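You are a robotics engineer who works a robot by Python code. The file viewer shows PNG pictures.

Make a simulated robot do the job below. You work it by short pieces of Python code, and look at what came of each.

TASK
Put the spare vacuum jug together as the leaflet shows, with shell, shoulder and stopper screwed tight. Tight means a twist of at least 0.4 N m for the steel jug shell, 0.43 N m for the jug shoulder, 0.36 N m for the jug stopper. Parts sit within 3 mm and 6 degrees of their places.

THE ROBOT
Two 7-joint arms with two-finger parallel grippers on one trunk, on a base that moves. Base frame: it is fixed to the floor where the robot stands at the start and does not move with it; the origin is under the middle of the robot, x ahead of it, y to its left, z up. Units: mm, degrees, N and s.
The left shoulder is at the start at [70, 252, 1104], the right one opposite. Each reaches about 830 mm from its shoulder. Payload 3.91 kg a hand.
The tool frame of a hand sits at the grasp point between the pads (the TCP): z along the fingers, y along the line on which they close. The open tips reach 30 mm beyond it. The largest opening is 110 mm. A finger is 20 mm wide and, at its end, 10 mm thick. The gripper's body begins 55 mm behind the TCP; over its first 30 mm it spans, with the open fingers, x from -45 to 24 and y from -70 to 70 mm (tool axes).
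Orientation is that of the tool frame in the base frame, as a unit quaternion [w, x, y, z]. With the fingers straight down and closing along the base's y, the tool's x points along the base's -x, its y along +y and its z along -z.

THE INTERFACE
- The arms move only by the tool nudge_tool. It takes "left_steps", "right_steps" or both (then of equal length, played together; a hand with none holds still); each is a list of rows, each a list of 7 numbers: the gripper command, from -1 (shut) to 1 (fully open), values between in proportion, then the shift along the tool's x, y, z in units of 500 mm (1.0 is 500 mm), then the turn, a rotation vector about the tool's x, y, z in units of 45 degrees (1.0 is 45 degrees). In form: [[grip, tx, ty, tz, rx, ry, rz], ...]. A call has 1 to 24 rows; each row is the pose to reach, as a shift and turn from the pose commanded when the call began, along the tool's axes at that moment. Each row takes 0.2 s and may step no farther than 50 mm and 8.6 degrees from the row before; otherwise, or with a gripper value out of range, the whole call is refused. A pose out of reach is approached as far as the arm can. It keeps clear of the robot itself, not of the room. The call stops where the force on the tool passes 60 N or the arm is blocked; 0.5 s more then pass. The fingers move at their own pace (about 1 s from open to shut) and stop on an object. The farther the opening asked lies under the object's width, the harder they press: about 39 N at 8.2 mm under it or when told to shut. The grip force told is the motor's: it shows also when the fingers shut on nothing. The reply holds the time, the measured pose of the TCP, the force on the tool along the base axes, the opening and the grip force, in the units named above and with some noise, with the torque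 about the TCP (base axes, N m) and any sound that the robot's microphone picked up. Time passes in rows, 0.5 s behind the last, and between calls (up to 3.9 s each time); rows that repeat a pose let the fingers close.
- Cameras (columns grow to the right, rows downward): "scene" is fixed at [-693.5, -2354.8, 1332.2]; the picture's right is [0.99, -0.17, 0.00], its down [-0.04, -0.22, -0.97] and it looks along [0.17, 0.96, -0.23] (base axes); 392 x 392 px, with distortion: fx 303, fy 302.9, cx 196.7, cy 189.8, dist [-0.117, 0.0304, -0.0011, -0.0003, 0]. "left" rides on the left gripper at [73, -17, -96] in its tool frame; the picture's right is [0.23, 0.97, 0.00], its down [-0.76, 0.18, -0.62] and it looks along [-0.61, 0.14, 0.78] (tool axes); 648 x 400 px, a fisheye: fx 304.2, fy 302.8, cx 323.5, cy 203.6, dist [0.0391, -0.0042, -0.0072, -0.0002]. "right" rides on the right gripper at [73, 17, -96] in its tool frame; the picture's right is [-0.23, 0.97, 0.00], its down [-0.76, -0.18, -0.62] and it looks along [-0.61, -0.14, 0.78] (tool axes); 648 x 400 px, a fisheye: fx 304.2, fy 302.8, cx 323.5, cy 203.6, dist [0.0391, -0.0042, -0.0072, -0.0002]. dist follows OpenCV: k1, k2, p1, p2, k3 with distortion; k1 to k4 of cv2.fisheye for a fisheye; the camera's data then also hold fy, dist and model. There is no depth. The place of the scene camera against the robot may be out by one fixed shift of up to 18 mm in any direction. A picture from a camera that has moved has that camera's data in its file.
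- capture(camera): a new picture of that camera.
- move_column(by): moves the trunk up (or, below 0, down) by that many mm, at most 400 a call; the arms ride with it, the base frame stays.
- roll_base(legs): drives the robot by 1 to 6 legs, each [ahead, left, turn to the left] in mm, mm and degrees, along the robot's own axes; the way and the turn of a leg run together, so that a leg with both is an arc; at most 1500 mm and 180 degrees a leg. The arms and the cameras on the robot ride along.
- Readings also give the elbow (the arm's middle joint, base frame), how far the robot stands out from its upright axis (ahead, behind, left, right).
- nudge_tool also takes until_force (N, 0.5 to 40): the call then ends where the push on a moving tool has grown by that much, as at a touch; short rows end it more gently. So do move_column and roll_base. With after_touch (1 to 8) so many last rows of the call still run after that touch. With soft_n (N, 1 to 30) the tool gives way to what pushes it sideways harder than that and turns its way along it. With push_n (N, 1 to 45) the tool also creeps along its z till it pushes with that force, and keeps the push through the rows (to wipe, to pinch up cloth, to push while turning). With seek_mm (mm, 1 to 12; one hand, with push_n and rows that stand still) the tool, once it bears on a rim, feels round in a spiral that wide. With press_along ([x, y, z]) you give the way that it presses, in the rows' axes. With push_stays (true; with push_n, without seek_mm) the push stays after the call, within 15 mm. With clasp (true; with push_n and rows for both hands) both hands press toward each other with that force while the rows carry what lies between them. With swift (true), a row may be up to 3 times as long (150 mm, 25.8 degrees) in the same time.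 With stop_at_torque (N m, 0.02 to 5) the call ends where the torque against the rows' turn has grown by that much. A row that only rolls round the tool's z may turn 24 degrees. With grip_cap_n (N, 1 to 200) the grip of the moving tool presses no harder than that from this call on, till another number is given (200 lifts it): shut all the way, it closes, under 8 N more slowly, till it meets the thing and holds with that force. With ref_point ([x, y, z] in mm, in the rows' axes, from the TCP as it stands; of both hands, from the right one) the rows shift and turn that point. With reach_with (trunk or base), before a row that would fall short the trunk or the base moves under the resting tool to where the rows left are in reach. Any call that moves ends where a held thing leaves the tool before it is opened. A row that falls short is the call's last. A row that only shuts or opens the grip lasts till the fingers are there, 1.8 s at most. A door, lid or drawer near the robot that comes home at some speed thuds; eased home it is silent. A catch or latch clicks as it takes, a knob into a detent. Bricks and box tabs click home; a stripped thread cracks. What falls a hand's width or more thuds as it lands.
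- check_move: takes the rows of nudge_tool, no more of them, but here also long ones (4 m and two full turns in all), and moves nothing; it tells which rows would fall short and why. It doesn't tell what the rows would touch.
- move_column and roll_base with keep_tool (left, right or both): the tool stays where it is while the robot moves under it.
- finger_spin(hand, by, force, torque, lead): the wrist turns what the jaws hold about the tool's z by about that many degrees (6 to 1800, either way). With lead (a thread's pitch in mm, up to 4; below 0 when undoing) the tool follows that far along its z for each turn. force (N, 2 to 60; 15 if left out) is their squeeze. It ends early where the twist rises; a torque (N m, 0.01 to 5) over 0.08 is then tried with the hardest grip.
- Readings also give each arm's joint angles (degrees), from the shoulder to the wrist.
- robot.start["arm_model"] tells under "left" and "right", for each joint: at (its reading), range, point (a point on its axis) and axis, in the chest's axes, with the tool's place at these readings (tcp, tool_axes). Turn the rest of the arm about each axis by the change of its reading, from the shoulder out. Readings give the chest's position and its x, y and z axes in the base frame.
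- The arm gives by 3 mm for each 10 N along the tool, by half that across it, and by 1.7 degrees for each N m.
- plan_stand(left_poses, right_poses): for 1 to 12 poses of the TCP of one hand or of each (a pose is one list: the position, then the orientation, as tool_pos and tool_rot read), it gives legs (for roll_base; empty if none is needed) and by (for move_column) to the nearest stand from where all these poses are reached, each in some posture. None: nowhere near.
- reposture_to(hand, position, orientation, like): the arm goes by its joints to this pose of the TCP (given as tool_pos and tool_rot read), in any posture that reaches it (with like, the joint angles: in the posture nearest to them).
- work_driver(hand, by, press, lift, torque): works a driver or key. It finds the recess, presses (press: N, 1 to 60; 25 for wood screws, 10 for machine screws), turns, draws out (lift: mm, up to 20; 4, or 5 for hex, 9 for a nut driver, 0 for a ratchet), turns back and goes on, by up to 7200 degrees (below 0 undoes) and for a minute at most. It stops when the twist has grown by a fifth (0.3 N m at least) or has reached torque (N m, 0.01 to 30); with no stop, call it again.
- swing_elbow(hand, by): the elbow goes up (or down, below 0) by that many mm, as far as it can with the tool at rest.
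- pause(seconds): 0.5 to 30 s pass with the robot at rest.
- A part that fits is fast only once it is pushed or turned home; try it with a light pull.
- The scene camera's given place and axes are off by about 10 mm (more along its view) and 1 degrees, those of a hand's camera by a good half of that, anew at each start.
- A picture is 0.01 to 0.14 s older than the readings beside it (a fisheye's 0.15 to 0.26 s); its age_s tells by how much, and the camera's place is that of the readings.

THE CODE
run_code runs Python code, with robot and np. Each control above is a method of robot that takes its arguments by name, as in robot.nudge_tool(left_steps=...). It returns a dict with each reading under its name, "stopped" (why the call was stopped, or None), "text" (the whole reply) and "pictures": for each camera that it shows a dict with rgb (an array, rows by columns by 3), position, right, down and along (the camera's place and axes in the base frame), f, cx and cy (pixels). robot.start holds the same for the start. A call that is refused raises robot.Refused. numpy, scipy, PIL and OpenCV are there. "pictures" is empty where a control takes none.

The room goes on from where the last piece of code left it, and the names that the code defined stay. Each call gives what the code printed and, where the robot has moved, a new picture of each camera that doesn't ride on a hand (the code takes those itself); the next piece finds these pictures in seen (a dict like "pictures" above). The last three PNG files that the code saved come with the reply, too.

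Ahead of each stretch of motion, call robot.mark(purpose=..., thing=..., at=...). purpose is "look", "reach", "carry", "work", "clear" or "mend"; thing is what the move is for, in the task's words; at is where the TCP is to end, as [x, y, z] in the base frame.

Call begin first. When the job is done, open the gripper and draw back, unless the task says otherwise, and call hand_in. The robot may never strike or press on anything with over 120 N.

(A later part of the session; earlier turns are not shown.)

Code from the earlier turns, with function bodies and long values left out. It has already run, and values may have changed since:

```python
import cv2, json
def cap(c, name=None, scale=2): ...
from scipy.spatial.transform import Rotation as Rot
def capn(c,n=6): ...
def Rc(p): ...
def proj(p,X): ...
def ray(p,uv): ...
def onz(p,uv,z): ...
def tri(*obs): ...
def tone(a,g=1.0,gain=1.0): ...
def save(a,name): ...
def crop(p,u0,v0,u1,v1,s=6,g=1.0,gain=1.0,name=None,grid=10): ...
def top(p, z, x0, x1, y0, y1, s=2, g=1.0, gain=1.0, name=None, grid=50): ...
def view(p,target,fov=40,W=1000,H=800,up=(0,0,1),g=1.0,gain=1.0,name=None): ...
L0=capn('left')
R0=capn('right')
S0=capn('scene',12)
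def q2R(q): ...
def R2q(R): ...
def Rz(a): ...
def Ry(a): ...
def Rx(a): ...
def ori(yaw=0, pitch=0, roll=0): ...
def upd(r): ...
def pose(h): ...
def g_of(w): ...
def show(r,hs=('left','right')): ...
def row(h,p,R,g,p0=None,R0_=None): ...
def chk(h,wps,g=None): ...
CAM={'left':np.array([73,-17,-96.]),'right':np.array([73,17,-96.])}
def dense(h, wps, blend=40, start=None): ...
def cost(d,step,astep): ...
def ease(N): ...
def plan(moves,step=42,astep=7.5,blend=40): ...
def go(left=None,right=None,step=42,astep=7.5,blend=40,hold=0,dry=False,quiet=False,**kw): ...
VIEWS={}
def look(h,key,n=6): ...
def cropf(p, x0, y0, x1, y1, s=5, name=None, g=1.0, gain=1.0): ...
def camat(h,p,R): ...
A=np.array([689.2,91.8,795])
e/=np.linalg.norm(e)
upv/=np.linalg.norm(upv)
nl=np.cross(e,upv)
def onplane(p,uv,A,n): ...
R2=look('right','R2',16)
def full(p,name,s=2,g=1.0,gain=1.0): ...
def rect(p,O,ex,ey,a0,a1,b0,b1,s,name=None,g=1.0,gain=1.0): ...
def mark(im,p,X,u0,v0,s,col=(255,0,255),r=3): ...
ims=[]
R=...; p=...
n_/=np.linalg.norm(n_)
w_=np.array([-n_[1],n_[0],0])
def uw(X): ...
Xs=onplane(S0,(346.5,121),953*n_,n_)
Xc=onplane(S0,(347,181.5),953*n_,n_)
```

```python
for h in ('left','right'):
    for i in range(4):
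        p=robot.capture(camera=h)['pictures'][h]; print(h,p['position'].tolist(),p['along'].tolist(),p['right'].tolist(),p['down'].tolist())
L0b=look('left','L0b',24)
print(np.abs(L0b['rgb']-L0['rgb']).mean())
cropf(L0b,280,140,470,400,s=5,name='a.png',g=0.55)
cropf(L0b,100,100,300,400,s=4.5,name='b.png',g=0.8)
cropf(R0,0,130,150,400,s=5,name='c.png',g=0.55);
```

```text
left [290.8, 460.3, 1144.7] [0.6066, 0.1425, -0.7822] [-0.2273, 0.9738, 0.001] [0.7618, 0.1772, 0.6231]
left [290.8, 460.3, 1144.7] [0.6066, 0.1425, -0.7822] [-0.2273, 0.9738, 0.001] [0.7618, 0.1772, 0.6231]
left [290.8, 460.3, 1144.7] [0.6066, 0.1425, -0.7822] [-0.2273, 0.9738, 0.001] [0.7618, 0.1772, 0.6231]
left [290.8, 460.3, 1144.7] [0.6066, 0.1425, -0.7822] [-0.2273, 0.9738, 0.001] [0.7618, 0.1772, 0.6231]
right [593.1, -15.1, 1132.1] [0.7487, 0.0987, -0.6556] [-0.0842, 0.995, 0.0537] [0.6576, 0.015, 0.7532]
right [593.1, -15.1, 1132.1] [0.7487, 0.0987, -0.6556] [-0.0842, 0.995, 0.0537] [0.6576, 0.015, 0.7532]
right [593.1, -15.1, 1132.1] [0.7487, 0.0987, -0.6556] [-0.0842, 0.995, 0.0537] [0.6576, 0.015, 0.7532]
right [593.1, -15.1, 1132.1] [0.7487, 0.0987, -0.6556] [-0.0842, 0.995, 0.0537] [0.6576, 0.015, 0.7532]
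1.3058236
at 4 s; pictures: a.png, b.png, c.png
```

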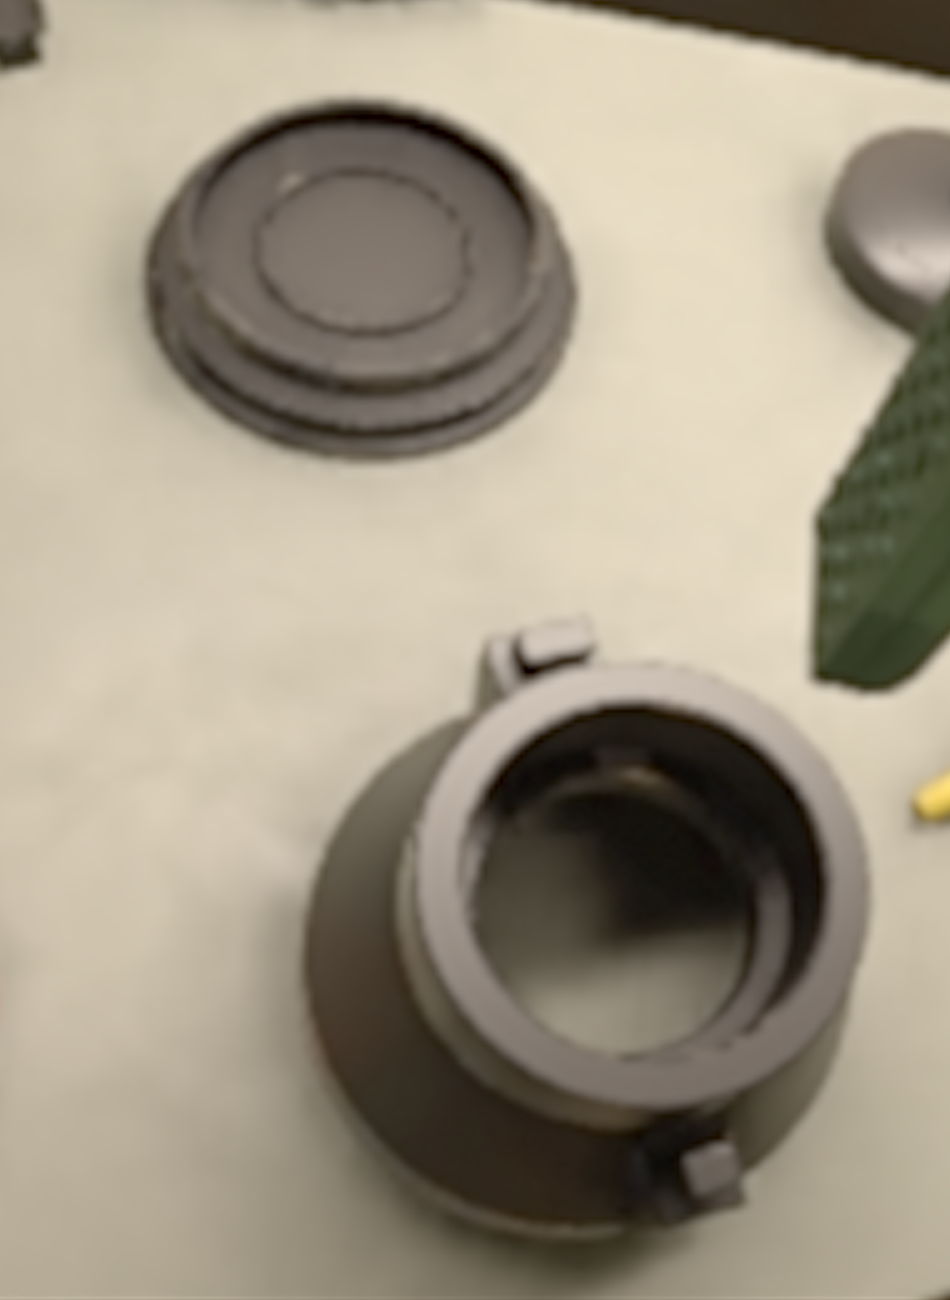

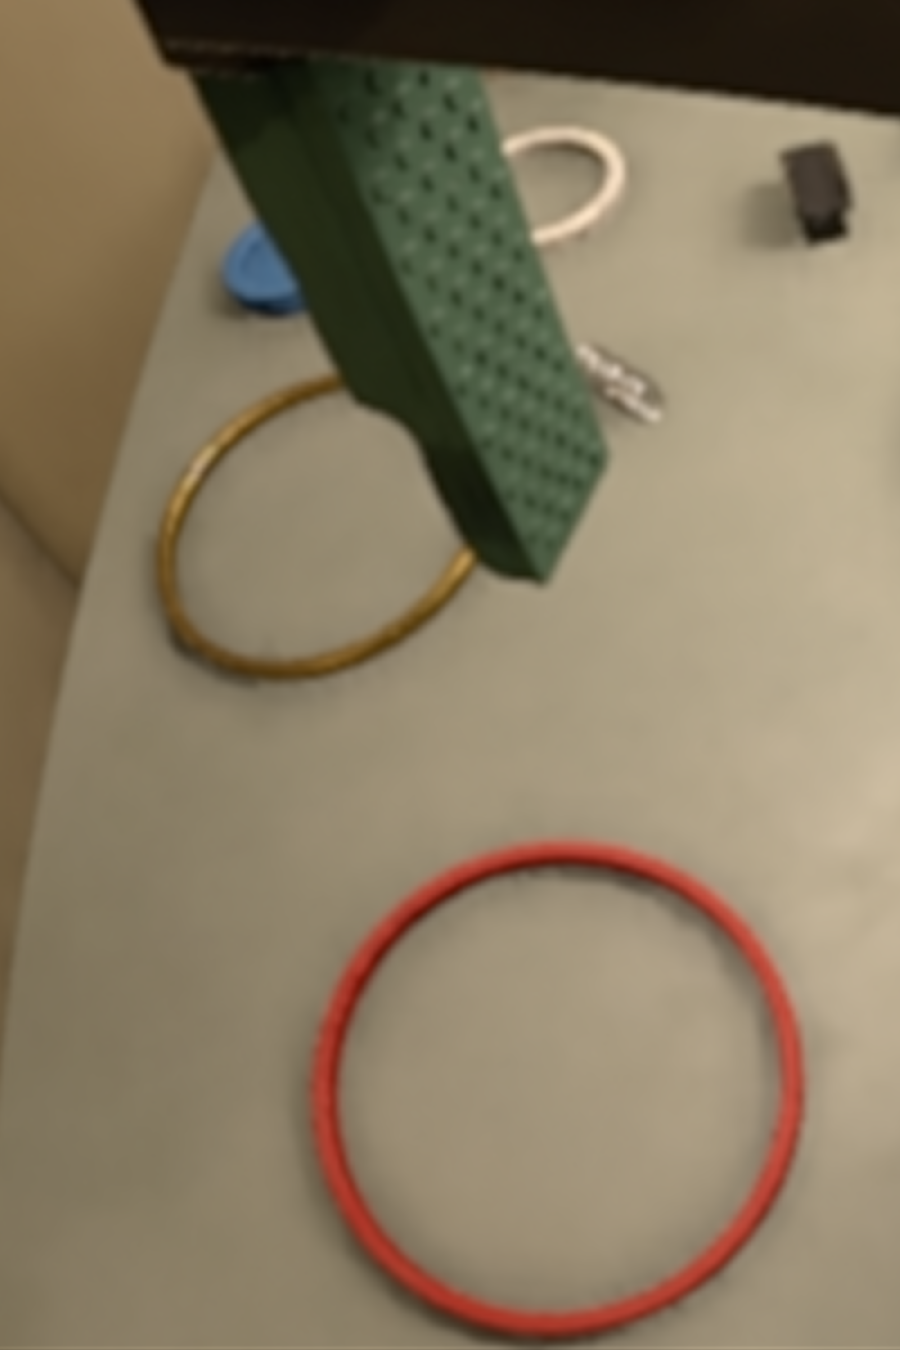

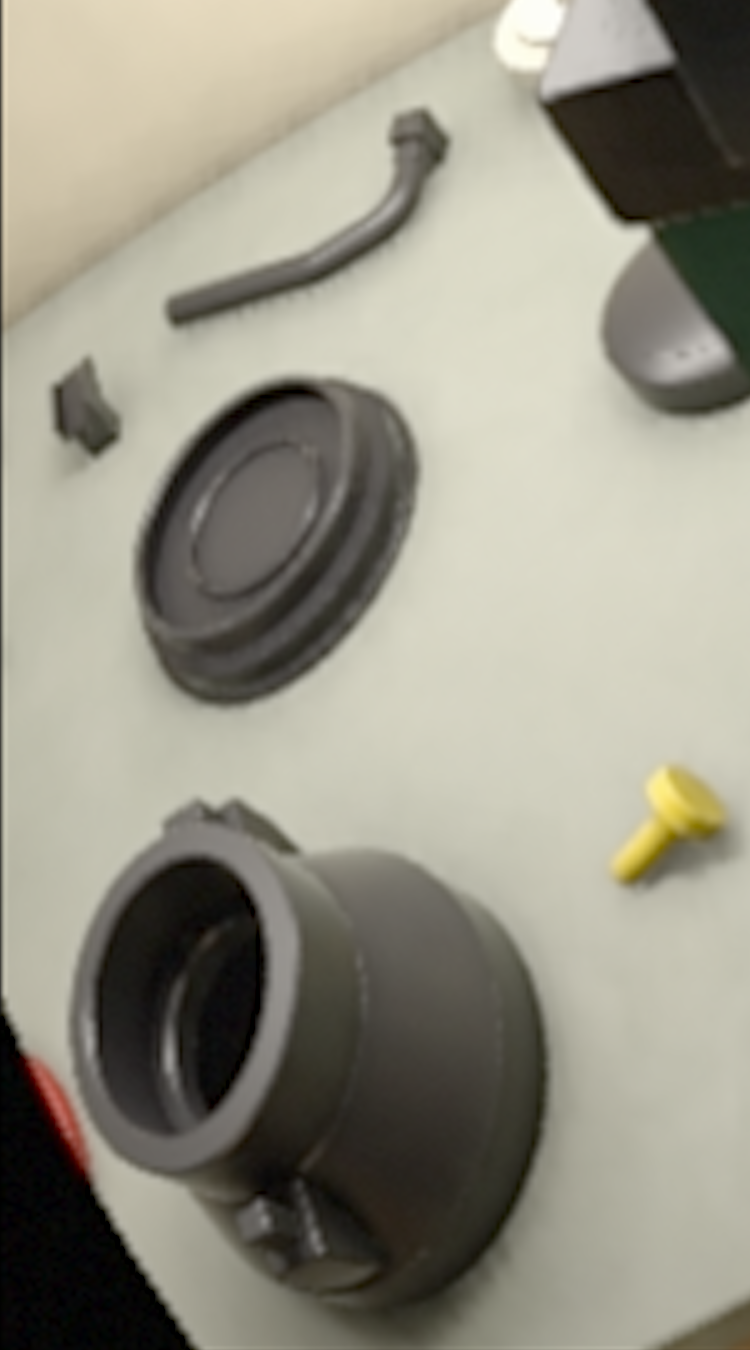

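```python
from scipy.optimize import least_squares
from scipy import ndimage as ndi
def mountR(h):
    s=1 if h=='left' else -1
    al=np.array([-0.6066,s*0.1416,0.7823]); al/=np.linalg.norm(al)
    ri=np.array([s*0.1416,0.6066,0]); ri/=np.linalg.norm(ri)
    return np.stack([ri,np.cross(al,ri),al],1)
MT={'left':np.array([72.8,-17.0,-95.6]),'right':np.array([72.8,17.0,-95.6])}
MR={h:mountR(h) for h in MT}
CAL={h:np.zeros(6) for h in MT}
def toolof(p):
    h=p['hand']; q=p.get('raw',p); R=Rc(q)@MR[h].T; return q['position']-R@MT[h],R
def cal(p,c=None):
    if isinstance(p,str): p=VIEWS[p]
    p=p.get('raw',p)
    c=CAL[p['hand']] if c is None else c
    R=Rc(p); q=dict(p); q['raw']=p
    q['position']=p['position']+R@c[:3]; R2_=R@Rot.from_rotvec(np.radians(c[3:])).as_matrix()
    q['right'],q['down'],q['along']=R2_.T
    return q
def gray(p): return np.log(p['rgb'].astype(np.float32).mean(2)+12)
def valid_mask(h):
    # where the world (not the open gripper or the lens rim) shows
    m=np.ones((400,648),np.uint8)
    if h=='left':
        poly=[(0,400),(28,385),(66,292),(53,265),(72,230),(86,210),(100,210),(150,144),(163,144),(190,118),(210,120),(209,160),(166,238),(260,255),(436,280),(408,198),(426,165),(445,170),(460,200),(473,207),(505,282),(517,283),(541,345),(560,400)]
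    else:
        poly=[(60,400),(85,345),(108,281),(120,280),(160,210),(172,204),(190,174),(203,171),(221,203),(190,282),(330,262),(453,242),(415,163),(414,126),(438,123),(457,150),(470,151),(510,222),(526,221),(544,250),(540,320),(578,400)]
    cv2.fillPoly(m,[np.array(poly,np.int32)],0)
    U,V=np.meshgrid(np.arange(648),np.arange(400)); m[np.hypot(U-323.5,V-203.6)>338]=0
    m[:2]=0;m[-2:]=0;m[:,:2]=0;m[:,-2:]=0
    return m
VM={h:valid_mask(h) for h in MT}
def match_plane(ka,kb,O,ex,ey,a0,a1,b0,b1,s=1.0,half=14,srch=14,stride=18,thr=0.85,hp=8,masks=None,mincorner=0.15):
    pa,pb=cal(ka),cal(kb)
    a,b=np.meshgrid(a0+np.arange(int((a1-a0)*s))/s,b0+np.arange(int((b1-b0)*s))/s)
    X=O+a[...,None]*ex+b[...,None]*ey; I=[];M=[]
    for j,p in enumerate((pa,pb)):
        uv=proj(p,X).astype(np.float32)
        im=cv2.remap(gray(p),uv[...,0],uv[...,1],cv2.INTER_CUBIC)
        mm=VM[p['hand']] if masks is None else masks[j]
        m=cv2.remap(mm,uv[...,0],uv[...,1],cv2.INTER_NEAREST).astype(np.float32)
        lo=cv2.GaussianBlur(im*m,(0,0),hp)/np.maximum(cv2.GaussianBlur(m,(0,0),hp),1e-3)
        I.append(cv2.GaussianBlur((im-lo)*m,(0,0),1.0)); M.append(m)
    out=[];H,W=a.shape; k=half+srch
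    for r in range(k,H-k,stride):
        for c in range(k,W-k,stride):
            if M[0][r-half:r+half+1,c-half:c+half+1].min()<1: continue
            T=I[0][r-half:r+half+1,c-half:c+half+1]
            gy,gx=np.gradient(T); ev=np.linalg.eigvalsh([[np.sum(gx*gx),np.sum(gx*gy)],[np.sum(gx*gy),np.sum(gy*gy)]])
            if ev[0]<mincorner*ev[1]: continue
            S=cv2.matchTemplate(I[1][r-k:r+k+1,c-k:c+k+1],T,cv2.TM_CCOEFF_NORMED)
            i,j=np.unravel_index(S.argmax(),S.shape)
            if S[i,j]<thr or i in(0,2*srch) or j in(0,2*srch): continue
            r2,c2=r+i-srch,c+j-srch
            if M[1][r2-half:r2+half+1,c2-half:c2+half+1].min()<1: continue
            di=0.5*(S[i-1,j]-S[i+1,j])/(S[i-1,j]-2*S[i,j]+S[i+1,j]); dj=0.5*(S[i,j-1]-S[i,j+1])/(S[i,j-1]-2*S[i,j]+S[i,j+1])
            Xa=X[r,c]; Xb=Xa+((j-srch+dj)*ex+(i-srch+di)*ey)/s
            out.append((ka,proj(pa,Xa),kb,proj(pb,Xb),float(S[i,j]),Xa,Xb-Xa))
    return out
EX,EY,EZ=np.eye(3)
M_leaf=match_plane('R1','R2',A,e,upv,-170,280,0,320,s=1.5,half=16,srch=12,stride=24,thr=0.9)
M_leafL=match_plane('L0b','R2',A,e,upv,-170,300,-20,340,s=0.8,half=16,srch=20,stride=14,thr=0.7)
M_floor=match_plane('R1','R2',np.zeros(3),EX,EY,300,1500,-1500,-300,s=0.3,half=16,srch=12,stride=16,thr=0.9,hp=20)
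M_floor+=match_plane('R0','R2',np.zeros(3),EX,EY,300,1500,-1500,-300,s=0.3,half=16,srch=14,stride=16,thr=0.9,hp=20)
M_floor+=match_plane('R0','L0b',np.zeros(3),EX,EY,0,1500,-1500,300,s=0.3,half=16,srch=18,stride=16,thr=0.9,hp=20)
M_tab=match_plane('L0b','R0',795*EZ,EX,EY,300,800,0,700,s=0.8,half=18,srch=12,stride=14,thr=0.75)
M_tab2=match_plane('R2','R0',795*EZ,EX,EY,550,900,-200,700,s=0.8,half=18,srch=12,stride=14,thr=0.75)
for nm,M in (('leaf',M_leaf),('leafL',M_leafL),('floor',M_floor),('tab',M_tab),('tab2',M_tab2)):
    print(nm,len(M))
    for m in M[::max(1,len(M)//8)]: print('   ',m[0],m[2],round(m[4],2),m[5],m[6])
```

```text
leaf 86
    R1 R2 0.99 [704.94 235.13 880.21] [-3.35 -1.7  -6.28]
    R1 R2 0.99 [712.77 237.07 894.03] [-3.33 -1.6  -6.2 ]
    R1 R2 0.98 [720.6  239.01 907.84] [-2.94 -2.   -5.71]
    R1 R2 0.96 [786.02 -25.01 907.84] [-2.5  -5.64 -6.48]
    R1 R2 0.95 [778.45  39.05 921.66] [-2.32 -4.6  -5.75]
    R1 R2 0.98 [786.28  40.99 935.48] [-2.31 -4.58 -5.73]
    R1 R2 0.98 [794.11  42.93 949.3 ] [-2.21 -4.38 -5.49]
    R1 R2 0.97 [809.64  13.81 963.11] [-1.91 -4.75 -5.14]
    R1 R2 0.96 [817.47  15.75 976.93] [-1.96 -4.64 -5.18]
leafL 79
    L0b R2 0.95 [717.67  29.31 816.59] [-0.13  1.37  0.36]
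    L0b R2 0.87 [743.07 -36.51 831.7 ] [0.77 0.7  1.57]
    L0b R2 0.9 [764.26 -85.35 846.82] [ 2.18 -1.69  2.94]
    L0b R2 0.94 [772.82 -83.22 861.93] [ 1.71 -1.21  2.35]
    L0b R2 0.94 [781.39 -81.1  877.04] [ 1.67 -1.14  2.3 ]
    L0b R2 0.93 [773.26  25.06 907.27] [-0.18  1.52  0.34]
    L0b R2 0.91 [790.25  -6.79 922.38] [0.37 0.67 0.89]
    L0b R2 0.89 [807.23 -38.64 937.49] [0.37 1.02 1.04]
    L0b R2 0.97 [807.52  33.55 967.72] [-0.36  2.09  0.27]
floor 23
    R1 R2 0.99 [ 1353.33 -1033.33     0.  ] [-27.09 -11.93   0.  ]
    R0 R2 0.99 [ 1093.33 -1400.       0.  ] [-20.64  -5.99   0.  ]
    R0 R2 0.99 [ 1200. -1400.     0.] [-24.1   -0.98   0.  ]
    R0 R2 0.96 [  986.67 -1293.33     0.  ] [-24.22  -3.89   0.  ]
    R0 R2 1.0 [ 1040. -1240.     0.] [-20.9  -3.1   0. ]
    R0 R2 0.99 [ 1040.   -1186.67     0.  ] [-20.32  -4.46   0.  ]
    R0 R2 0.99 [  880. -1080.     0.] [-32.57 -14.51   0.  ]
    R0 R2 0.98 [ 933.33 -973.33    0.  ] [-16.89  -4.67   0.  ]
    R0 L0b 0.99 [ 593.33 -800.      0.  ] [-22.32  10.25   0.  ]
    R0 L0b 1.0 [ 486.67 -693.33    0.  ] [-19.26   7.14   0.  ]
    R0 L0b 0.98 [ 540. -640.    0.] [-18.72   9.05   0.  ]
    R0 L0b 0.96 [ 540.   -586.67    0.  ] [-17.96  10.95   0.  ]
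tab 34
    L0b R0 0.89 [477.5  37.5 795. ] [ 4.31 -5.09  0.  ]
    L0b R0 0.9 [442.5 107.5 795. ] [-9.92  7.35  0.  ]
    L0b R0 0.86 [425. 265. 795.] [-5.24 -5.76  0.  ]
    L0b R0 0.94 [355. 300. 795.] [-4.43 -0.64  0.  ]
    L0b R0 0.93 [530.  387.5 795. ] [-7.04  4.51  0.  ]
    L0b R0 0.86 [495.  422.5 795. ] [ -3.61 -11.89   0.  ]
    L0b R0 0.84 [495. 580. 795.] [-2.56 -3.57  0.  ]
    L0b R0 0.94 [635.  597.5 795. ] [-4.01  2.26  0.  ]
    L0b R0 0.82 [635. 615. 795.] [-4.36  3.47  0.  ]
tab2 22
    R2 R0 0.91 [657.5 397.5 795. ] [-0.88  6.28  0.  ]
    R2 R0 0.94 [675. 415. 795.] [-0.81  7.36  0.  ]
    R2 R0 0.92 [710. 415. 795.] [ 0.42 12.04  0.  ]
    R2 R0 0.98 [692.5 432.5 795. ] [4.08 7.58 0.  ]
    R2 R0 0.96 [727.5 432.5 795. ] [ 2.   10.17  0.  ]
    R2 R0 0.97 [727.5 450.  795. ] [3.78 8.88 0.  ]
    R2 R0 0.95 [710.  467.5 795. ] [3.54 8.75 0.  ]
    R2 R0 0.89 [710. 485. 795.] [3.21 8.25 0.  ]
    R2 R0 0.76 [815. 485. 795.] [9.27 5.09 0.  ]
    R2 R0 0.94 [745.  537.5 795. ] [6.24 1.52 0.  ]
    R2 R0 0.76 [832.5 572.5 795. ] [9.38 4.83 0.  ]
at 4 s; pictures: none, as the robot has not moved
```

```python
FING=[('L0b',(205.5,123.7),1,-1),('L0b',(204.6,156.5),-1,-1),('L0b',(427.3,170.0),1,1),('L0b',(412.5,197.5),-1,1),
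      ('R2',(201.3,176.0),1,-1),('R2',(216.3,203.3),-1,-1),('R2',(417.6,129.8),1,1),('R2',(419.8,162.5),-1,1)]
PAIRS={'leaf':M_leaf+M_leafL,'floor':M_floor,'tab':M_tab+M_tab2}
def group(M):
    G={}
    for m in M: G.setdefault((m[0],m[2]),[]).append((m[1],m[3]))
    return {k:(np.array([a for a,b in v_]),np.array([b for a,b in v_])) for k,v_ in G.items()}
def planes(x):
    nn=nl+x[12]*0.01*e+x[13]*0.01*upv; nn/=np.linalg.norm(nn)
    return {'leaf':(A+nl*x[14],nn),'floor':(np.zeros(3),EZ),'tab':(EZ*x[15],EZ)}
def ba_res(x,detail=False):
    C={'left':x[:6],'right':x[6:12]}; PL=planes(x); res={}
    V={k:cal(p,C[p['hand']]) for k,p in VIEWS.items() if 'hand' in p}
    for nm,M in PAIRS.items():
        O,nn=PL[nm]
        for (ka,kb),(ua,ub) in group(M).items():
            d=np.atleast_2d(ray(V[ka],ua)); X=V[ka]['position']+d*((O-V[ka]['position'])@nn/(d@nn))[:,None]
            res[nm+ka+kb]=((proj(V[kb],X)-ub)/0.4).ravel()*min(1,np.sqrt(20/len(ua)))
    f=[]
    for k,uv,sx,sy in FING:
        t,R=toolof(VIEWS[k]); f+=list((proj(V[k],t+R@np.array([sx*x[16],sy*VIEWS[k]['open']/2,x[17]]))-uv)/0.4)
    res['fing']=np.array(f)
    res['prior']=np.r_[x[:3]/4,x[3:6]/0.5,x[6:9]/4,x[9:12]/0.5,(x[17]-30)/0.7]
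    return res if detail else np.concatenate(list(res.values()))
x0=np.r_[np.zeros(15),795,9,30]
s=least_squares(ba_res,x0,loss='cauchy',f_scale=1.5); XB=s.x
print(s.x); J=s.jac; print('sd',np.sqrt(np.diag(np.linalg.inv(J.T@J))))
for k,v_ in ba_res(s.x,True).items(): print(k,len(v_),'med',np.median(np.abs(v_)).round(2),'max',np.abs(v_).max().round(2))
print(ba_res(s.x,True)['fing']*0.4)
CAL['left'],CAL['right']=s.x[:6].copy(),s.x[6:12].copy()
```

```text
[ 11.58   4.14 -13.55   1.27  -2.19   0.1  -16.5   18.35 -26.3    2.4   -1.34  -0.04  -1.03   2.22  21.2  801.37  18.18  19.43]
sd [0.45 1.03 1.21 0.1  0.12 0.05 1.02 1.03 0.47 0.06 0.09 0.07 0.35 0.3  0.65 1.07 0.63 1.43]
leafR1R2 172 med 0.35 max 5.04
leafL0bR2 158 med 0.43 max 2.81
floorR1R2 4 med 7.25 max 8.88
floorR0R2 26 med 11.57 max 21.89
floorR0L0b 16 med 4.1 max 11.81
tabL0bR0 68 med 2.99 max 28.65
tabR2R0 44 med 0.95 max 7.34
fing 16 med 37.56 max 150.05
prior 13 med 3.39 max 15.1
[ -0.37   0.14   1.08  29.16   0.1   -2.87 -10.07  23.8   53.85 -25.18  60.02  -0.19  38.9  -19.98  38.18   6.05]
at 4 s; pictures: none, as the robot has not moved
```

```python
s=least_squares(ba_res,x0,loss='soft_l1',f_scale=1.5)
print(s.x)
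s=least_squares(ba_res,s.x,loss='cauchy',f_scale=1.5); XB=s.x
print(s.x); J=s.jac; print('sd',np.sqrt(np.diag(np.linalg.inv(J.T@J))))
for k,v_ in ba_res(s.x,True).items(): print(k,len(v_),'med',np.median(np.abs(v_)).round(2),'max',np.abs(v_).max().round(2))
print(ba_res(s.x,True)['fing']*0.4)
CAL['left'],CAL['right']=s.x[:6].copy(),s.x[6:12].copy()
```

```text
[  4.82   9.28 -10.59   0.5   -0.42   0.38   7.97   8.95 -17.68   1.14  -0.9    0.57   2.42   0.66  18.81 811.17   9.42  17.8 ]
[  8.68   1.65  -1.     0.39  -1.79   0.22   7.07   2.19 -21.38   0.53  -2.05   0.46   0.27   0.86  22.31 801.02  10.11  30.23]
sd [0.39 0.55 0.72 0.09 0.1  0.03 0.36 0.5  0.63 0.08 0.09 0.05 0.36 0.26 0.6  0.68 0.14 0.7 ]
leafR1R2 172 med 1.8 max 4.14
leafL0bR2 158 med 0.59 max 2.16
floorR1R2 4 med 7.48 max 11.73
floorR0R2 26 med 10.67 max 20.47
floorR0L0b 16 med 0.52 max 1.6
tabL0bR0 68 med 2.07 max 28.44
tabR2R0 44 med 1.49 max 8.8
fing 16 med 1.19 max 60.12
prior 13 med 0.92 max 5.34
[-0.44 -0.02  0.52  3.15 -0.41 -3.56 -0.07  0.21 24.05 -3.3  22.83 -3.79  0.25  0.21  1.33 -0.13]
at 4 s; pictures: none, as the robot has not moved
```

```python
R2b=look('right','R2b',16)
print(R2['position'],R2b['position'],R2['age_s'],R2b['age_s'],np.abs(R2b['rgb']-R2['rgb']).mean())
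for b in ((250,100,380,220),(20,30,130,160),(500,20,600,130)):
    print(cv2.phaseCorrelate(gray(R2)[b[1]:b[3],b[0]:b[2]].astype(np.float64),gray(R2b)[b[1]:b[3],b[0]:b[2]].astype(np.float64)))
for m in M_floor: print(m[0],m[1],m[2],m[3],m[5][:2],m[6][:2])
```

```text
[ 593.1  -15.1 1132.1] [ 593.1  -15.1 1132.1] 0.178 0.178 2.1221879
((0.5057033247493194, 0.0036164241578475753), 1.0009641635368884)
((0.009034303737891491, 0.5013663616432353), 1.0094381404853046)
((0.008542518618099848, 0.001386529278370574), 0.9986949027514624)
R1 [41.1  56.44] R2 [ 89.64 125.29] [ 1353.33 -1033.33] [-27.09 -11.93]
R1 [59.76 33.21] R2 [109.01 104.21] [1246.67 -873.33] [-27.25  -7.53]
R0 [116.84 230.08] R2 [23.55 91.38] [ 1093.33 -1400.  ] [-20.64  -5.99]
R0 [121.64 236.24] R2 [27.47 99.7 ] [ 1146.67 -1400.  ] [-22.3   -3.22]
R0 [126.39 242.22] R2 [ 31.38 107.85] [ 1200. -1400.] [-24.1   -0.98]
R0 [127.35 235.15] R2 [33.86 98.34] [ 1146.67 -1346.67] [-22.01  -2.58]
R0 [118.6  214.37] R2 [29.24 68.87] [  986.67 -1293.33] [-24.22  -3.89]
R0 [124.71 212.87] R2 [36.53 67.36] [  986.67 -1240.  ] [-21.3   -2.27]
R0 [129.67 219.74] R2 [39.99 77.11] [ 1040. -1240.] [-20.9  -3.1]
R0 [131.05 211.33] R2 [43.69 65.52] [  986.67 -1186.67] [-20.73  -3.18]
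R0 [136.01 218.32] R2 [47.07 75.49] [ 1040.   -1186.67] [-20.32  -4.46]
R0 [132.61 202.41] R2 [47.36 54.25] [  933.33 -1133.33] [-16.78  -8.4 ]
R0 [134.36 192.93] R2 [50.19 38.5 ] [  880. -1080.] [-32.57 -14.51]
R0 [148.89 188.94] R2 [69.7  36.63] [ 880.   -973.33] [-16.24  -5.8 ]
R0 [153.96 196.93] R2 [73.01 47.59] [ 933.33 -973.33] [-16.89  -4.67]
R0 [144.07 144.59] L0b [37.28 58.12] [ 646.67 -853.33] [-19.73   9.12]
R0 [147.38 131.65] L0b [43.32 46.71] [ 593.33 -800.  ] [-22.32  10.25]
R0 [152.61 141.58] L0b [43.72 57.38] [ 646.67 -800.  ] [-22.5    6.61]
R0 [155.28 103.57] L0b [56.61 24.2 ] [ 486.67 -693.33] [-19.26   7.14]
R0 [165.09  99.7 ] L0b [64.84 23.84] [ 486.67 -640.  ] [-18.05   8.78]
R0 [170.23 110.77] L0b [65.23 35.24] [ 540. -640.] [-18.72   9.05]
R0 [175.33  95.78] L0b [73.62 23.64] [ 486.67 -586.67] [-16.43  11.26]
R0 [180.41 107.09] L0b [73.85 35.07] [ 540.   -586.67] [-17.96  10.95]
at 4 s; pictures: none, as the robot has not moved
```

```python
r=upd(robot.pause(seconds=0.5)); show(r)
R2c=look('right','R2c',16)
print(R2['position'],R2c['position'],R2['along'].tolist(),R2c['along'].tolist(),R2c['age_s'],np.abs(R2c['rgb']-R2['rgb']).mean())
for b in ((250,100,378,228),(20,30,148,158),(500,20,628,148)):
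    print(cv2.phaseCorrelate(gray(R2)[b[1]:b[3],b[0]:b[2]].astype(np.float64),gray(R2c)[b[1]:b[3],b[0]:b[2]].astype(np.float64)))
```

```text
t 4.1 stopped: None
  left [362.0, 475.6, 1050.1] z [0.0, 0.0, -1.0] yaw -0.1 F [-0.7, 0.1, 0.1] T [0.04, 0.02, 0.02] open 110.0 gf 0.1 
     q [64.4, 87.5, -8.5, 115.7, 100.3, -114.7, 28.8] elb [104.9, 581.6, 1105.3]
  right [683.3, -3.2, 1052.6] z [0.179, 0.066, -0.982] yaw 17.9 F [0.7, -0.4, 0.7] T [0.01, 0.02, -0.02] open 109.7 gf 0.2 
     q [129.9, -11.6, -76.6, 21.4, 80.8, -92.9, 15.3] elb [385.0, -157.0, 1172.9]
[ 593.1  -15.1 1132.1] [ 593.8  -14.7 1132.9] [0.7486999999999999, 0.0987, -0.6555999999999998] [0.7506000000000003, 0.09749999999999999, -0.6535] 0.19 7.857156
((2.6898865189163885, 2.375476516063152), 0.7284917938802725)
((2.48497484078505, 2.9436458504699416), 0.6946251590958668)
((1.1683725995962533, 0.8500951770305534), 0.9515095991091124)
at 4 s; pictures: scene
```

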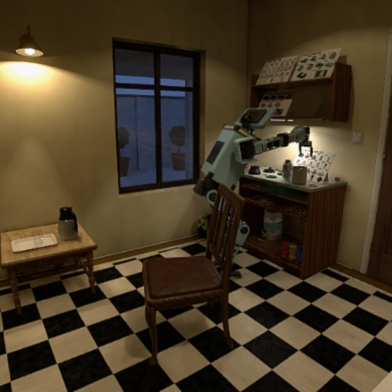

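```python
VIEWS.pop('R2b'); VIEWS['R2']=R2c; R2=R2c; VIEWS.pop('R2c'); R1=VIEWS.pop('R1'); VIEWS.pop('L0')
CAL={h:np.zeros(6) for h in MT}
M_leafL=match_plane('L0b','R2',A,e,upv,-170,300,-20,340,s=0.8,half=16,srch=20,stride=14,thr=0.7)
M_floor=match_plane('R0','R2',np.zeros(3),EX,EY,300,1500,-1500,-300,s=0.3,half=16,srch=14,stride=12,thr=0.95,hp=20)
M_floor+=match_plane('R0','L0b',np.zeros(3),EX,EY,0,1500,-1500,300,s=0.3,half=16,srch=18,stride=12,thr=0.95,hp=20)
def bare(M):
    keep=[]
    objs=[((328,590),85),((388,397),125),((570,490),95),((635,300),75),((580,40),130),((590,-105),130),((450,295),35),((655,635),45),((720,520),110),((480,200),70)]
    for m in M:
        if all(np.hypot(*(m[5][:2]-np.array(c)))>r for c,r in objs): keep.append(m)
    return keep
M_tab=bare(match_plane('L0b','R0',795*EZ,EX,EY,300,800,0,700,s=0.8,half=14,srch=12,stride=7,thr=0.7))
M_tab2=bare(match_plane('R2','R0',795*EZ,EX,EY,550,900,-200,700,s=0.8,half=14,srch=12,stride=7,thr=0.7))
print(len(M_leafL),len(M_floor),len(M_tab),len(M_tab2))
for m in M_tab+M_tab2: print(m[0],m[2],round(m[4],2),m[5][:2],m[6][:2])
PAIRS={'leaf':M_leafL,'floor':M_floor,'tab':M_tab+M_tab2}
s=least_squares(ba_res,x0,loss='soft_l1',f_scale=1.5)
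print(s.x)
s=least_squares(ba_res,s.x,loss='cauchy',f_scale=1.5); XB=s.x
print(s.x); J=s.jac; print('sd',np.sqrt(np.diag(np.linalg.inv(J.T@J))))
for k,v_ in ba_res(s.x,True).items(): print(k,len(v_),'med',np.median(np.abs(v_)).round(2),'max',np.abs(v_).max().round(2))
print(ba_res(s.x,True)['fing']*0.4)
```

```text
79 38 118 42
L0b R0 0.84 [411.25  58.75] [0.13 5.1 ]
L0b R0 0.91 [420.    58.75] [-0.12  4.77]
L0b R0 0.71 [411.25  67.5 ] [ 2.46 -1.45]
L0b R0 0.8 [420.   67.5] [ 4.79 -6.74]
L0b R0 0.71 [455.  85.] [-5.35 -0.32]
L0b R0 0.7 [463.75 111.25] [-8.92  3.23]
L0b R0 0.71 [393.75 120.  ] [  2.57 -11.11]
L0b R0 0.91 [428.75 120.  ] [-8.37 10.59]
L0b R0 0.79 [437.5 120. ] [-9.63 10.36]
L0b R0 0.94 [428.75 128.75] [-4.31  6.96]
L0b R0 0.95 [420.  137.5] [-2.7  4.8]
L0b R0 0.76 [376.25 155.  ] [ 1.41 -1.88]
L0b R0 0.83 [385. 155.] [-0.07 -0.3 ]
L0b R0 0.79 [393.75 155.  ] [-1.22  1.19]
L0b R0 0.83 [402.5 260. ] [  2.2  -13.22]
L0b R0 0.86 [411.25 260.  ] [ 1.77 -3.67]
L0b R0 0.92 [367.5  268.75] [  1.38 -13.38]
L0b R0 0.83 [402.5  268.75] [ 7.35 -9.82]
L0b R0 0.94 [411.25 268.75] [ 2.79 -7.7 ]
L0b R0 0.92 [420.   268.75] [-0.14 -6.41]
L0b R0 0.99 [577.5  356.25] [-1.38 -4.05]
L0b R0 0.77 [560. 365.] [-0.47 -5.06]
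L0b R0 0.94 [568.75 365.  ] [ 0.31 -6.71]
L0b R0 0.72 [568.75 373.75] [-1.36 -3.51]
L0b R0 0.85 [577.5  373.75] [ 1.47 -4.61]
L0b R0 0.95 [586.25 373.75] [ 1.66 -3.61]
L0b R0 0.91 [656.25 373.75] [5.2  9.89]
L0b R0 0.9 [665.   373.75] [-0.99 10.61]
L0b R0 0.76 [542.5 382.5] [-9.53 -0.66]
L0b R0 0.83 [551.25 382.5 ] [-9.16 -1.55]
L0b R0 0.86 [560.  382.5] [-1.69 -2.08]
L0b R0 0.89 [568.75 382.5 ] [-2.04 -1.91]
L0b R0 0.91 [577.5 382.5] [-0.02 -1.9 ]
L0b R0 0.91 [586.25 382.5 ] [ 0.3  -1.67]
L0b R0 0.89 [595.  382.5] [ 1.21 -0.41]
L0b R0 0.86 [603.75 382.5 ] [2.31 1.17]
L0b R0 0.83 [612.5 382.5] [2.16 1.69]
L0b R0 0.93 [630.  382.5] [ 8.64 -5.65]
L0b R0 0.92 [638.75 382.5 ] [ 5.46 -0.42]
L0b R0 0.86 [647.5 382.5] [4.27 2.55]
L0b R0 0.82 [656.25 382.5 ] [3.   4.25]
L0b R0 0.79 [665.  382.5] [-2.47  9.44]
L0b R0 0.86 [525.   391.25] [-5.02  9.84]
L0b R0 0.93 [533.75 391.25] [-9.03  5.3 ]
L0b R0 0.97 [612.5  391.25] [0.45 0.18]
L0b R0 0.95 [621.25 391.25] [0.53 0.93]
L0b R0 0.92 [630.   391.25] [-0.91  1.41]
L0b R0 0.86 [638.75 391.25] [0.96 0.83]
L0b R0 0.89 [647.5  391.25] [1.19 1.11]
L0b R0 0.88 [656.25 391.25] [1.05 1.23]
L0b R0 0.87 [665.   391.25] [0.74 1.11]
L0b R0 0.87 [673.75 391.25] [1.87 1.17]
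L0b R0 0.94 [516.25 400.  ] [-13.96  12.93]
L0b R0 0.97 [638.75 400.  ] [-0.18  0.87]
L0b R0 0.94 [647.5 400. ] [0.25 0.32]
L0b R0 0.96 [656.25 400.  ] [ 0.58 -0.35]
L0b R0 0.96 [665. 400.] [ 0.7  -0.46]
L0b R0 0.96 [673.75 400.  ] [ 1.31 -0.27]
L0b R0 0.91 [656.25 408.75] [-0.09 -0.21]
L0b R0 0.95 [665.   408.75] [ 0.64 -0.44]
L0b R0 0.96 [673.75 408.75] [ 1.12 -0.13]
L0b R0 0.83 [665.  417.5] [0.41 0.31]
L0b R0 0.9 [673.75 417.5 ] [ 1.35 -0.48]
L0b R0 0.71 [437.5  531.25] [ 8.01 14.05]
L0b R0 0.77 [446.25 531.25] [10.49 11.54]
L0b R0 0.72 [455.   531.25] [12.75  7.8 ]
L0b R0 0.83 [481.25 531.25] [11.46 10.91]
L0b R0 0.82 [446.25 540.  ] [11.36 10.23]
L0b R0 0.88 [490.   548.75] [-0.77 -1.67]
L0b R0 0.82 [490.  557.5] [-2.62 -3.23]
L0b R0 0.94 [498.75 557.5 ] [-3.2  -3.76]
L0b R0 0.8 [490.   566.25] [-2.13 -4.  ]
L0b R0 0.88 [498.75 566.25] [-2.52 -3.9 ]
L0b R0 0.97 [507.5  566.25] [-0.98 -3.67]
L0b R0 0.79 [490. 575.] [-1.81 -3.39]
L0b R0 0.84 [498.75 575.  ] [-3.6  -3.32]
L0b R0 0.91 [507.5 575. ] [-0.72 -4.03]
L0b R0 0.95 [516.25 575.  ] [-1.05 -4.19]
L0b R0 0.72 [490.   583.75] [-2.51 -3.67]
L0b R0 0.85 [498.75 583.75] [-4.12 -3.32]
L0b R0 0.91 [507.5  583.75] [-3.65 -3.53]
L0b R0 0.94 [516.25 583.75] [-2.34 -4.25]
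L0b R0 0.94 [525.   583.75] [-3.11 -3.49]
L0b R0 0.72 [595.   583.75] [12.16  7.17]
L0b R0 0.89 [507.5 592.5] [-4.09 -3.89]
L0b R0 0.92 [516.25 592.5 ] [-3.62 -4.27]
L0b R0 0.93 [525.  592.5] [-3.91 -4.63]
L0b R0 0.89 [533.75 592.5 ] [-4.81 -4.83]
L0b R0 0.76 [577.5 592.5] [12.98 10.58]
L0b R0 0.79 [586.25 592.5 ] [-10.59  -6.06]
L0b R0 0.86 [603.75 592.5 ] [4.86 6.73]
L0b R0 0.96 [630.  592.5] [-3.74  1.11]
L0b R0 0.91 [525.   601.25] [-3.74 -4.81]
L0b R0 0.86 [533.75 601.25] [-4.2  -4.56]
L0b R0 0.73 [542.5  601.25] [-4.34 -3.29]
L0b R0 0.73 [577.5  601.25] [-2.53  2.8 ]
L0b R0 0.75 [586.25 601.25] [-0.24  3.35]
L0b R0 0.87 [595.   601.25] [1.14 3.4 ]
L0b R0 0.96 [603.75 601.25] [1.46 2.79]
L0b R0 0.98 [612.5  601.25] [-4.26  4.38]
L0b R0 0.98 [621.25 601.25] [-3.6   2.37]
L0b R0 0.76 [560. 610.] [-2.79 -2.01]
L0b R0 0.83 [568.75 610.  ] [-2.96 -0.76]
L0b R0 0.88 [577.5 610. ] [-1.97 -0.47]
L0b R0 0.85 [586.25 610.  ] [-1.59  0.24]
L0b R0 0.93 [595. 610.] [-1.17  0.59]
L0b R0 0.97 [603.75 610.  ] [-0.46  1.18]
L0b R0 0.98 [612.5 610. ] [-3.59  4.07]
L0b R0 0.78 [577.5  618.75] [-2.24 -2.46]
L0b R0 0.91 [586.25 618.75] [-1.56 -1.52]
L0b R0 0.95 [595.   618.75] [-2.28 -0.72]
L0b R0 0.98 [603.75 618.75] [-2.15 -0.11]
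L0b R0 0.95 [612.5  618.75] [-3.94  4.91]
L0b R0 0.77 [586.25 627.5 ] [-2.28 -2.05]
L0b R0 0.94 [595.  627.5] [-1.67  0.36]
L0b R0 0.98 [603.75 627.5 ] [-1.23  0.17]
L0b R0 0.97 [603.75 636.25] [-1.87  0.66]
L0b R0 0.8 [612.5  653.75] [12.67 -5.12]
R2 R0 0.95 [652.5 392.5] [ 0.4  -6.63]
R2 R0 0.94 [661.25 392.5 ] [-2.81 -1.14]
R2 R0 0.96 [670.  392.5] [-4.01  0.95]
R2 R0 0.95 [678.75 392.5 ] [-3.67  1.65]
R2 R0 0.97 [643.75 401.25] [-4.23  1.87]
R2 R0 0.96 [652.5  401.25] [-4.11  1.73]
R2 R0 0.96 [661.25 401.25] [-4.05  1.61]
R2 R0 0.95 [670.   401.25] [-4.14  1.64]
R2 R0 0.96 [678.75 401.25] [-3.83  1.61]
R2 R0 0.92 [687.5  401.25] [-3.85  1.5 ]
R2 R0 0.99 [652.5 410. ] [-4.31  1.86]
R2 R0 0.97 [661.25 410.  ] [-4.25  1.82]
R2 R0 0.95 [670. 410.] [-4.08  1.69]
R2 R0 0.95 [678.75 410.  ] [-4.1  1.6]
R2 R0 0.86 [687.5 410. ] [-4.11  1.43]
R2 R0 0.88 [696.25 410.  ] [-2.73  1.79]
R2 R0 0.84 [705. 410.] [-4.33  3.04]
R2 R0 0.76 [713.75 410.  ] [-3.41  4.96]
R2 R0 0.98 [661.25 418.75] [-3.85  1.71]
R2 R0 0.96 [670.   418.75] [-3.64  1.6 ]
R2 R0 0.87 [836.25 506.25] [ 1.39 -5.87]
R2 R0 0.86 [836.25 515.  ] [  3.37 -10.51]
R2 R0 0.75 [845. 515.] [ 2.48 -8.63]
R2 R0 0.88 [845.  532.5] [ 5.5  -9.84]
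R2 R0 0.93 [836.25 550.  ] [  4.1 -11.1]
R2 R0 0.92 [836.25 558.75] [  4.79 -12.01]
R2 R0 0.88 [827.5 567.5] [-2.37  4.1 ]
R2 R0 0.84 [836.25 567.5 ] [  7.57 -13.48]
R2 R0 0.89 [827.5  576.25] [-2.5   7.26]
R2 R0 0.88 [827.5 585. ] [-0.06  6.45]
R2 R0 0.89 [810. 620.] [-7.29 12.02]
R2 R0 0.75 [740.   628.75] [-2.28  5.23]
R2 R0 0.71 [748.75 628.75] [-2.66  3.86]
R2 R0 0.86 [810.   628.75] [2.38 0.81]
R2 R0 0.85 [731.25 637.5 ] [-5.17  4.89]
R2 R0 0.78 [740.  637.5] [-6.04  5.08]
R2 R0 0.76 [810.  637.5] [ 4.65 -2.91]
R2 R0 0.71 [731.25 646.25] [-4.45  3.64]
R2 R0 0.71 [740.   646.25] [-5.04  2.48]
R2 R0 0.93 [792.5 655. ] [-7.08 12.94]
R2 R0 0.91 [783.75 663.75] [-7.19 14.35]
R2 R0 0.91 [792.5  663.75] [-1.23  4.14]
[  2.74   3.52  -5.61  -0.22   0.37  -0.21   7.41   1.81  -6.61   0.25   0.02   0.47   3.94  -0.54   6.95 803.96   9.17  24.37]
[  2.78   4.87  -7.09  -0.17   0.34  -0.19   7.55   3.08  -7.94   0.3   -0.03   0.48   3.91  -0.45   8.21 804.96   9.19  22.5 ]
sd [0.21 0.88 1.13 0.06 0.04 0.04 0.25 0.91 1.04 0.04 0.05 0.03 0.25 0.21 0.98 1.45 0.14 1.36]
leafL0bR2 158 med 0.33 max 2.2
floorR0R2 48 med 0.37 max 7.07
floorR0L0b 28 med 0.49 max 13.43
tabL0bR0 236 med 0.65 max 11.99
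tabR2R0 84 med 0.94 max 10.87
fing 16 med 0.88 max 3.05
prior 13 med 0.77 max 10.71
[-0.04  0.12 -0.09  0.4  -1.22 -0.58 -0.34 -0.31  0.03  0.41 -0.27  0.14  0.37 -0.86  0.66 -0.38]
at 4 s; pictures: none, as the robot has not moved
```

```python
def planes(x):
    nn=nl+x[12]*0.01*e+x[13]*0.01*upv; nn/=np.linalg.norm(nn)
    return {'leaf':(A+nl*x[14],nn),'floor':(EZ*x[18],EZ),'tab':(EZ*x[15],EZ)}
f_=lambda x: np.r_[ba_res(x),(x[17]-30)/0.1,x[18]/10]
s=least_squares(f_,np.r_[XB,0],loss='soft_l1',f_scale=1.5)
s=least_squares(f_,s.x,loss='cauchy',f_scale=1.5); XB=s.x; print(XB)
for k,v_ in ba_res(s.x,True).items(): print(k,len(v_),'med',np.median(np.abs(v_)).round(2),'max',np.abs(v_).max().round(2))
CAL['left'],CAL['right']=s.x[:6].copy(),s.x[6:12].copy()
def circ(c,r,ang=None,ax=None):
    ang=np.radians(np.arange(0,360,4.) if ang is None else np.asarray(ang,float))
    if ax is None: e1,e2=EX,EY
    else:
        ax=np.asarray(ax,float)/np.linalg.norm(ax); e1=np.cross(EY if abs(ax[1])<0.9 else EZ,ax); e1/=np.linalg.norm(e1); e2=np.cross(ax,e1)
    return np.asarray(c,float)+r*(np.cos(ang)[:,None]*e1+np.sin(ang)[:,None]*e2)
def zoom(k,c,rad,circles=(),pts=(),lines=(),size=700,g=0.6,gain=1.0,name=None,flip=True,auto=False,grid=True):
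    p=cal(k) if isinstance(k,str) else k
    uv=proj(p,np.asarray(c,float)); rp=rad*p['f']/np.linalg.norm(np.asarray(c)-p['position'])
    s=size/(2*rp); u0,v0=uv[0]-rp,uv[1]-rp
    sg=-1 if flip else 1
    U,V=np.meshgrid(uv[0]+sg*(np.arange(size)-size/2)/s,uv[1]+sg*(np.arange(size)-size/2)/s)
    a=cv2.remap(p['rgb'].astype(np.float32),U.astype(np.float32),V.astype(np.float32),cv2.INTER_CUBIC)
    if auto:
        lo,hi=np.percentile(a,[0.5,auto]); a=(a-lo)/(hi-lo)*255
    im=tone(a,g,gain).copy()
    f=lambda X:(np.atleast_2d(proj(p,np.asarray(X,float)))-uv)*s*sg+size/2
    cols=[(255,0,255),(0,255,255),(255,255,0),(0,255,0),(255,80,0),(80,120,255)]
    for i,cc in enumerate(circles):
        for q in f(circ(cc[0],cc[1],np.arange(0,360,5.),cc[2] if len(cc)>2 else None)): cv2.circle(im,(int(round(q[0])),int(round(q[1]))),1,cols[i%6],-1)
    for i,ln in enumerate(lines):
        q=f(ln); cv2.polylines(im,[np.round(q*16).astype(np.int32)],False,cols[i%6],1,cv2.LINE_AA,4)
    if len(pts):
        for q in f(pts): cv2.drawMarker(im,(int(round(q[0])),int(round(q[1]))),(255,0,255),cv2.MARKER_CROSS,9,1)
    if grid:
        st=10 if rp<60 else 20
        if rp<20: st=5
        for u in range(int(np.ceil(u0/st)*st),int(u0+2*rp)+1,st):
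            x=int(round((u-uv[0])*s*sg+size/2)); cv2.line(im,(x,0),(x,7),(255,255,0),1); cv2.putText(im,str(u),(x-12,20),0,0.4,(255,255,0),1)
        for v_ in range(int(np.ceil(v0/st)*st),int(v0+2*rp)+1,st):
            y=int(round((v_-uv[1])*s*sg+size/2)); cv2.line(im,(0,y),(7,y),(255,255,0),1); cv2.putText(im,str(v_),(9,y+4),0,0.4,(255,255,0),1)
    ZM[(k if isinstance(k,str) else 'p')]=(uv,s*sg,size)
    if name: save(im,name)
    return im
ZM={}
def zp(k,x,y=None):
    # pixel in the last zoom of view k -> pixel of the picture
    uv,s,size=ZM[k]; q=np.asarray(x if y is None else (x,y),float); q=q.copy(); q[...,0]%=size; q[...,1]%=size
    return uv+(q-size/2)/s
ZT=XB[15]
a=[zoom(k,[570,487,ZT+12],78,size=760,g=0.8,auto=60) for k in('L0b','R0')]
save(np.hstack(a),'a.png')
```

```text
[  3.37   0.79  -4.43  -0.2    0.6   -0.19   7.05  -1.47  -2.57   0.31   0.16   0.5    4.19  -0.64   3.46 798.14   9.3   29.99 -12.95]
leafL0bR2 158 med 0.29 max 2.25
floorR0R2 48 med 0.32 max 6.93
floorR0L0b 28 med 0.42 max 13.48
tabL0bR0 236 med 0.64 max 11.86
tabR2R0 84 med 0.94 max 11.02
fing 16 med 0.5 max 14.14
prior 13 med 0.61 max 1.76
at 4 s; pictures: a.png
```

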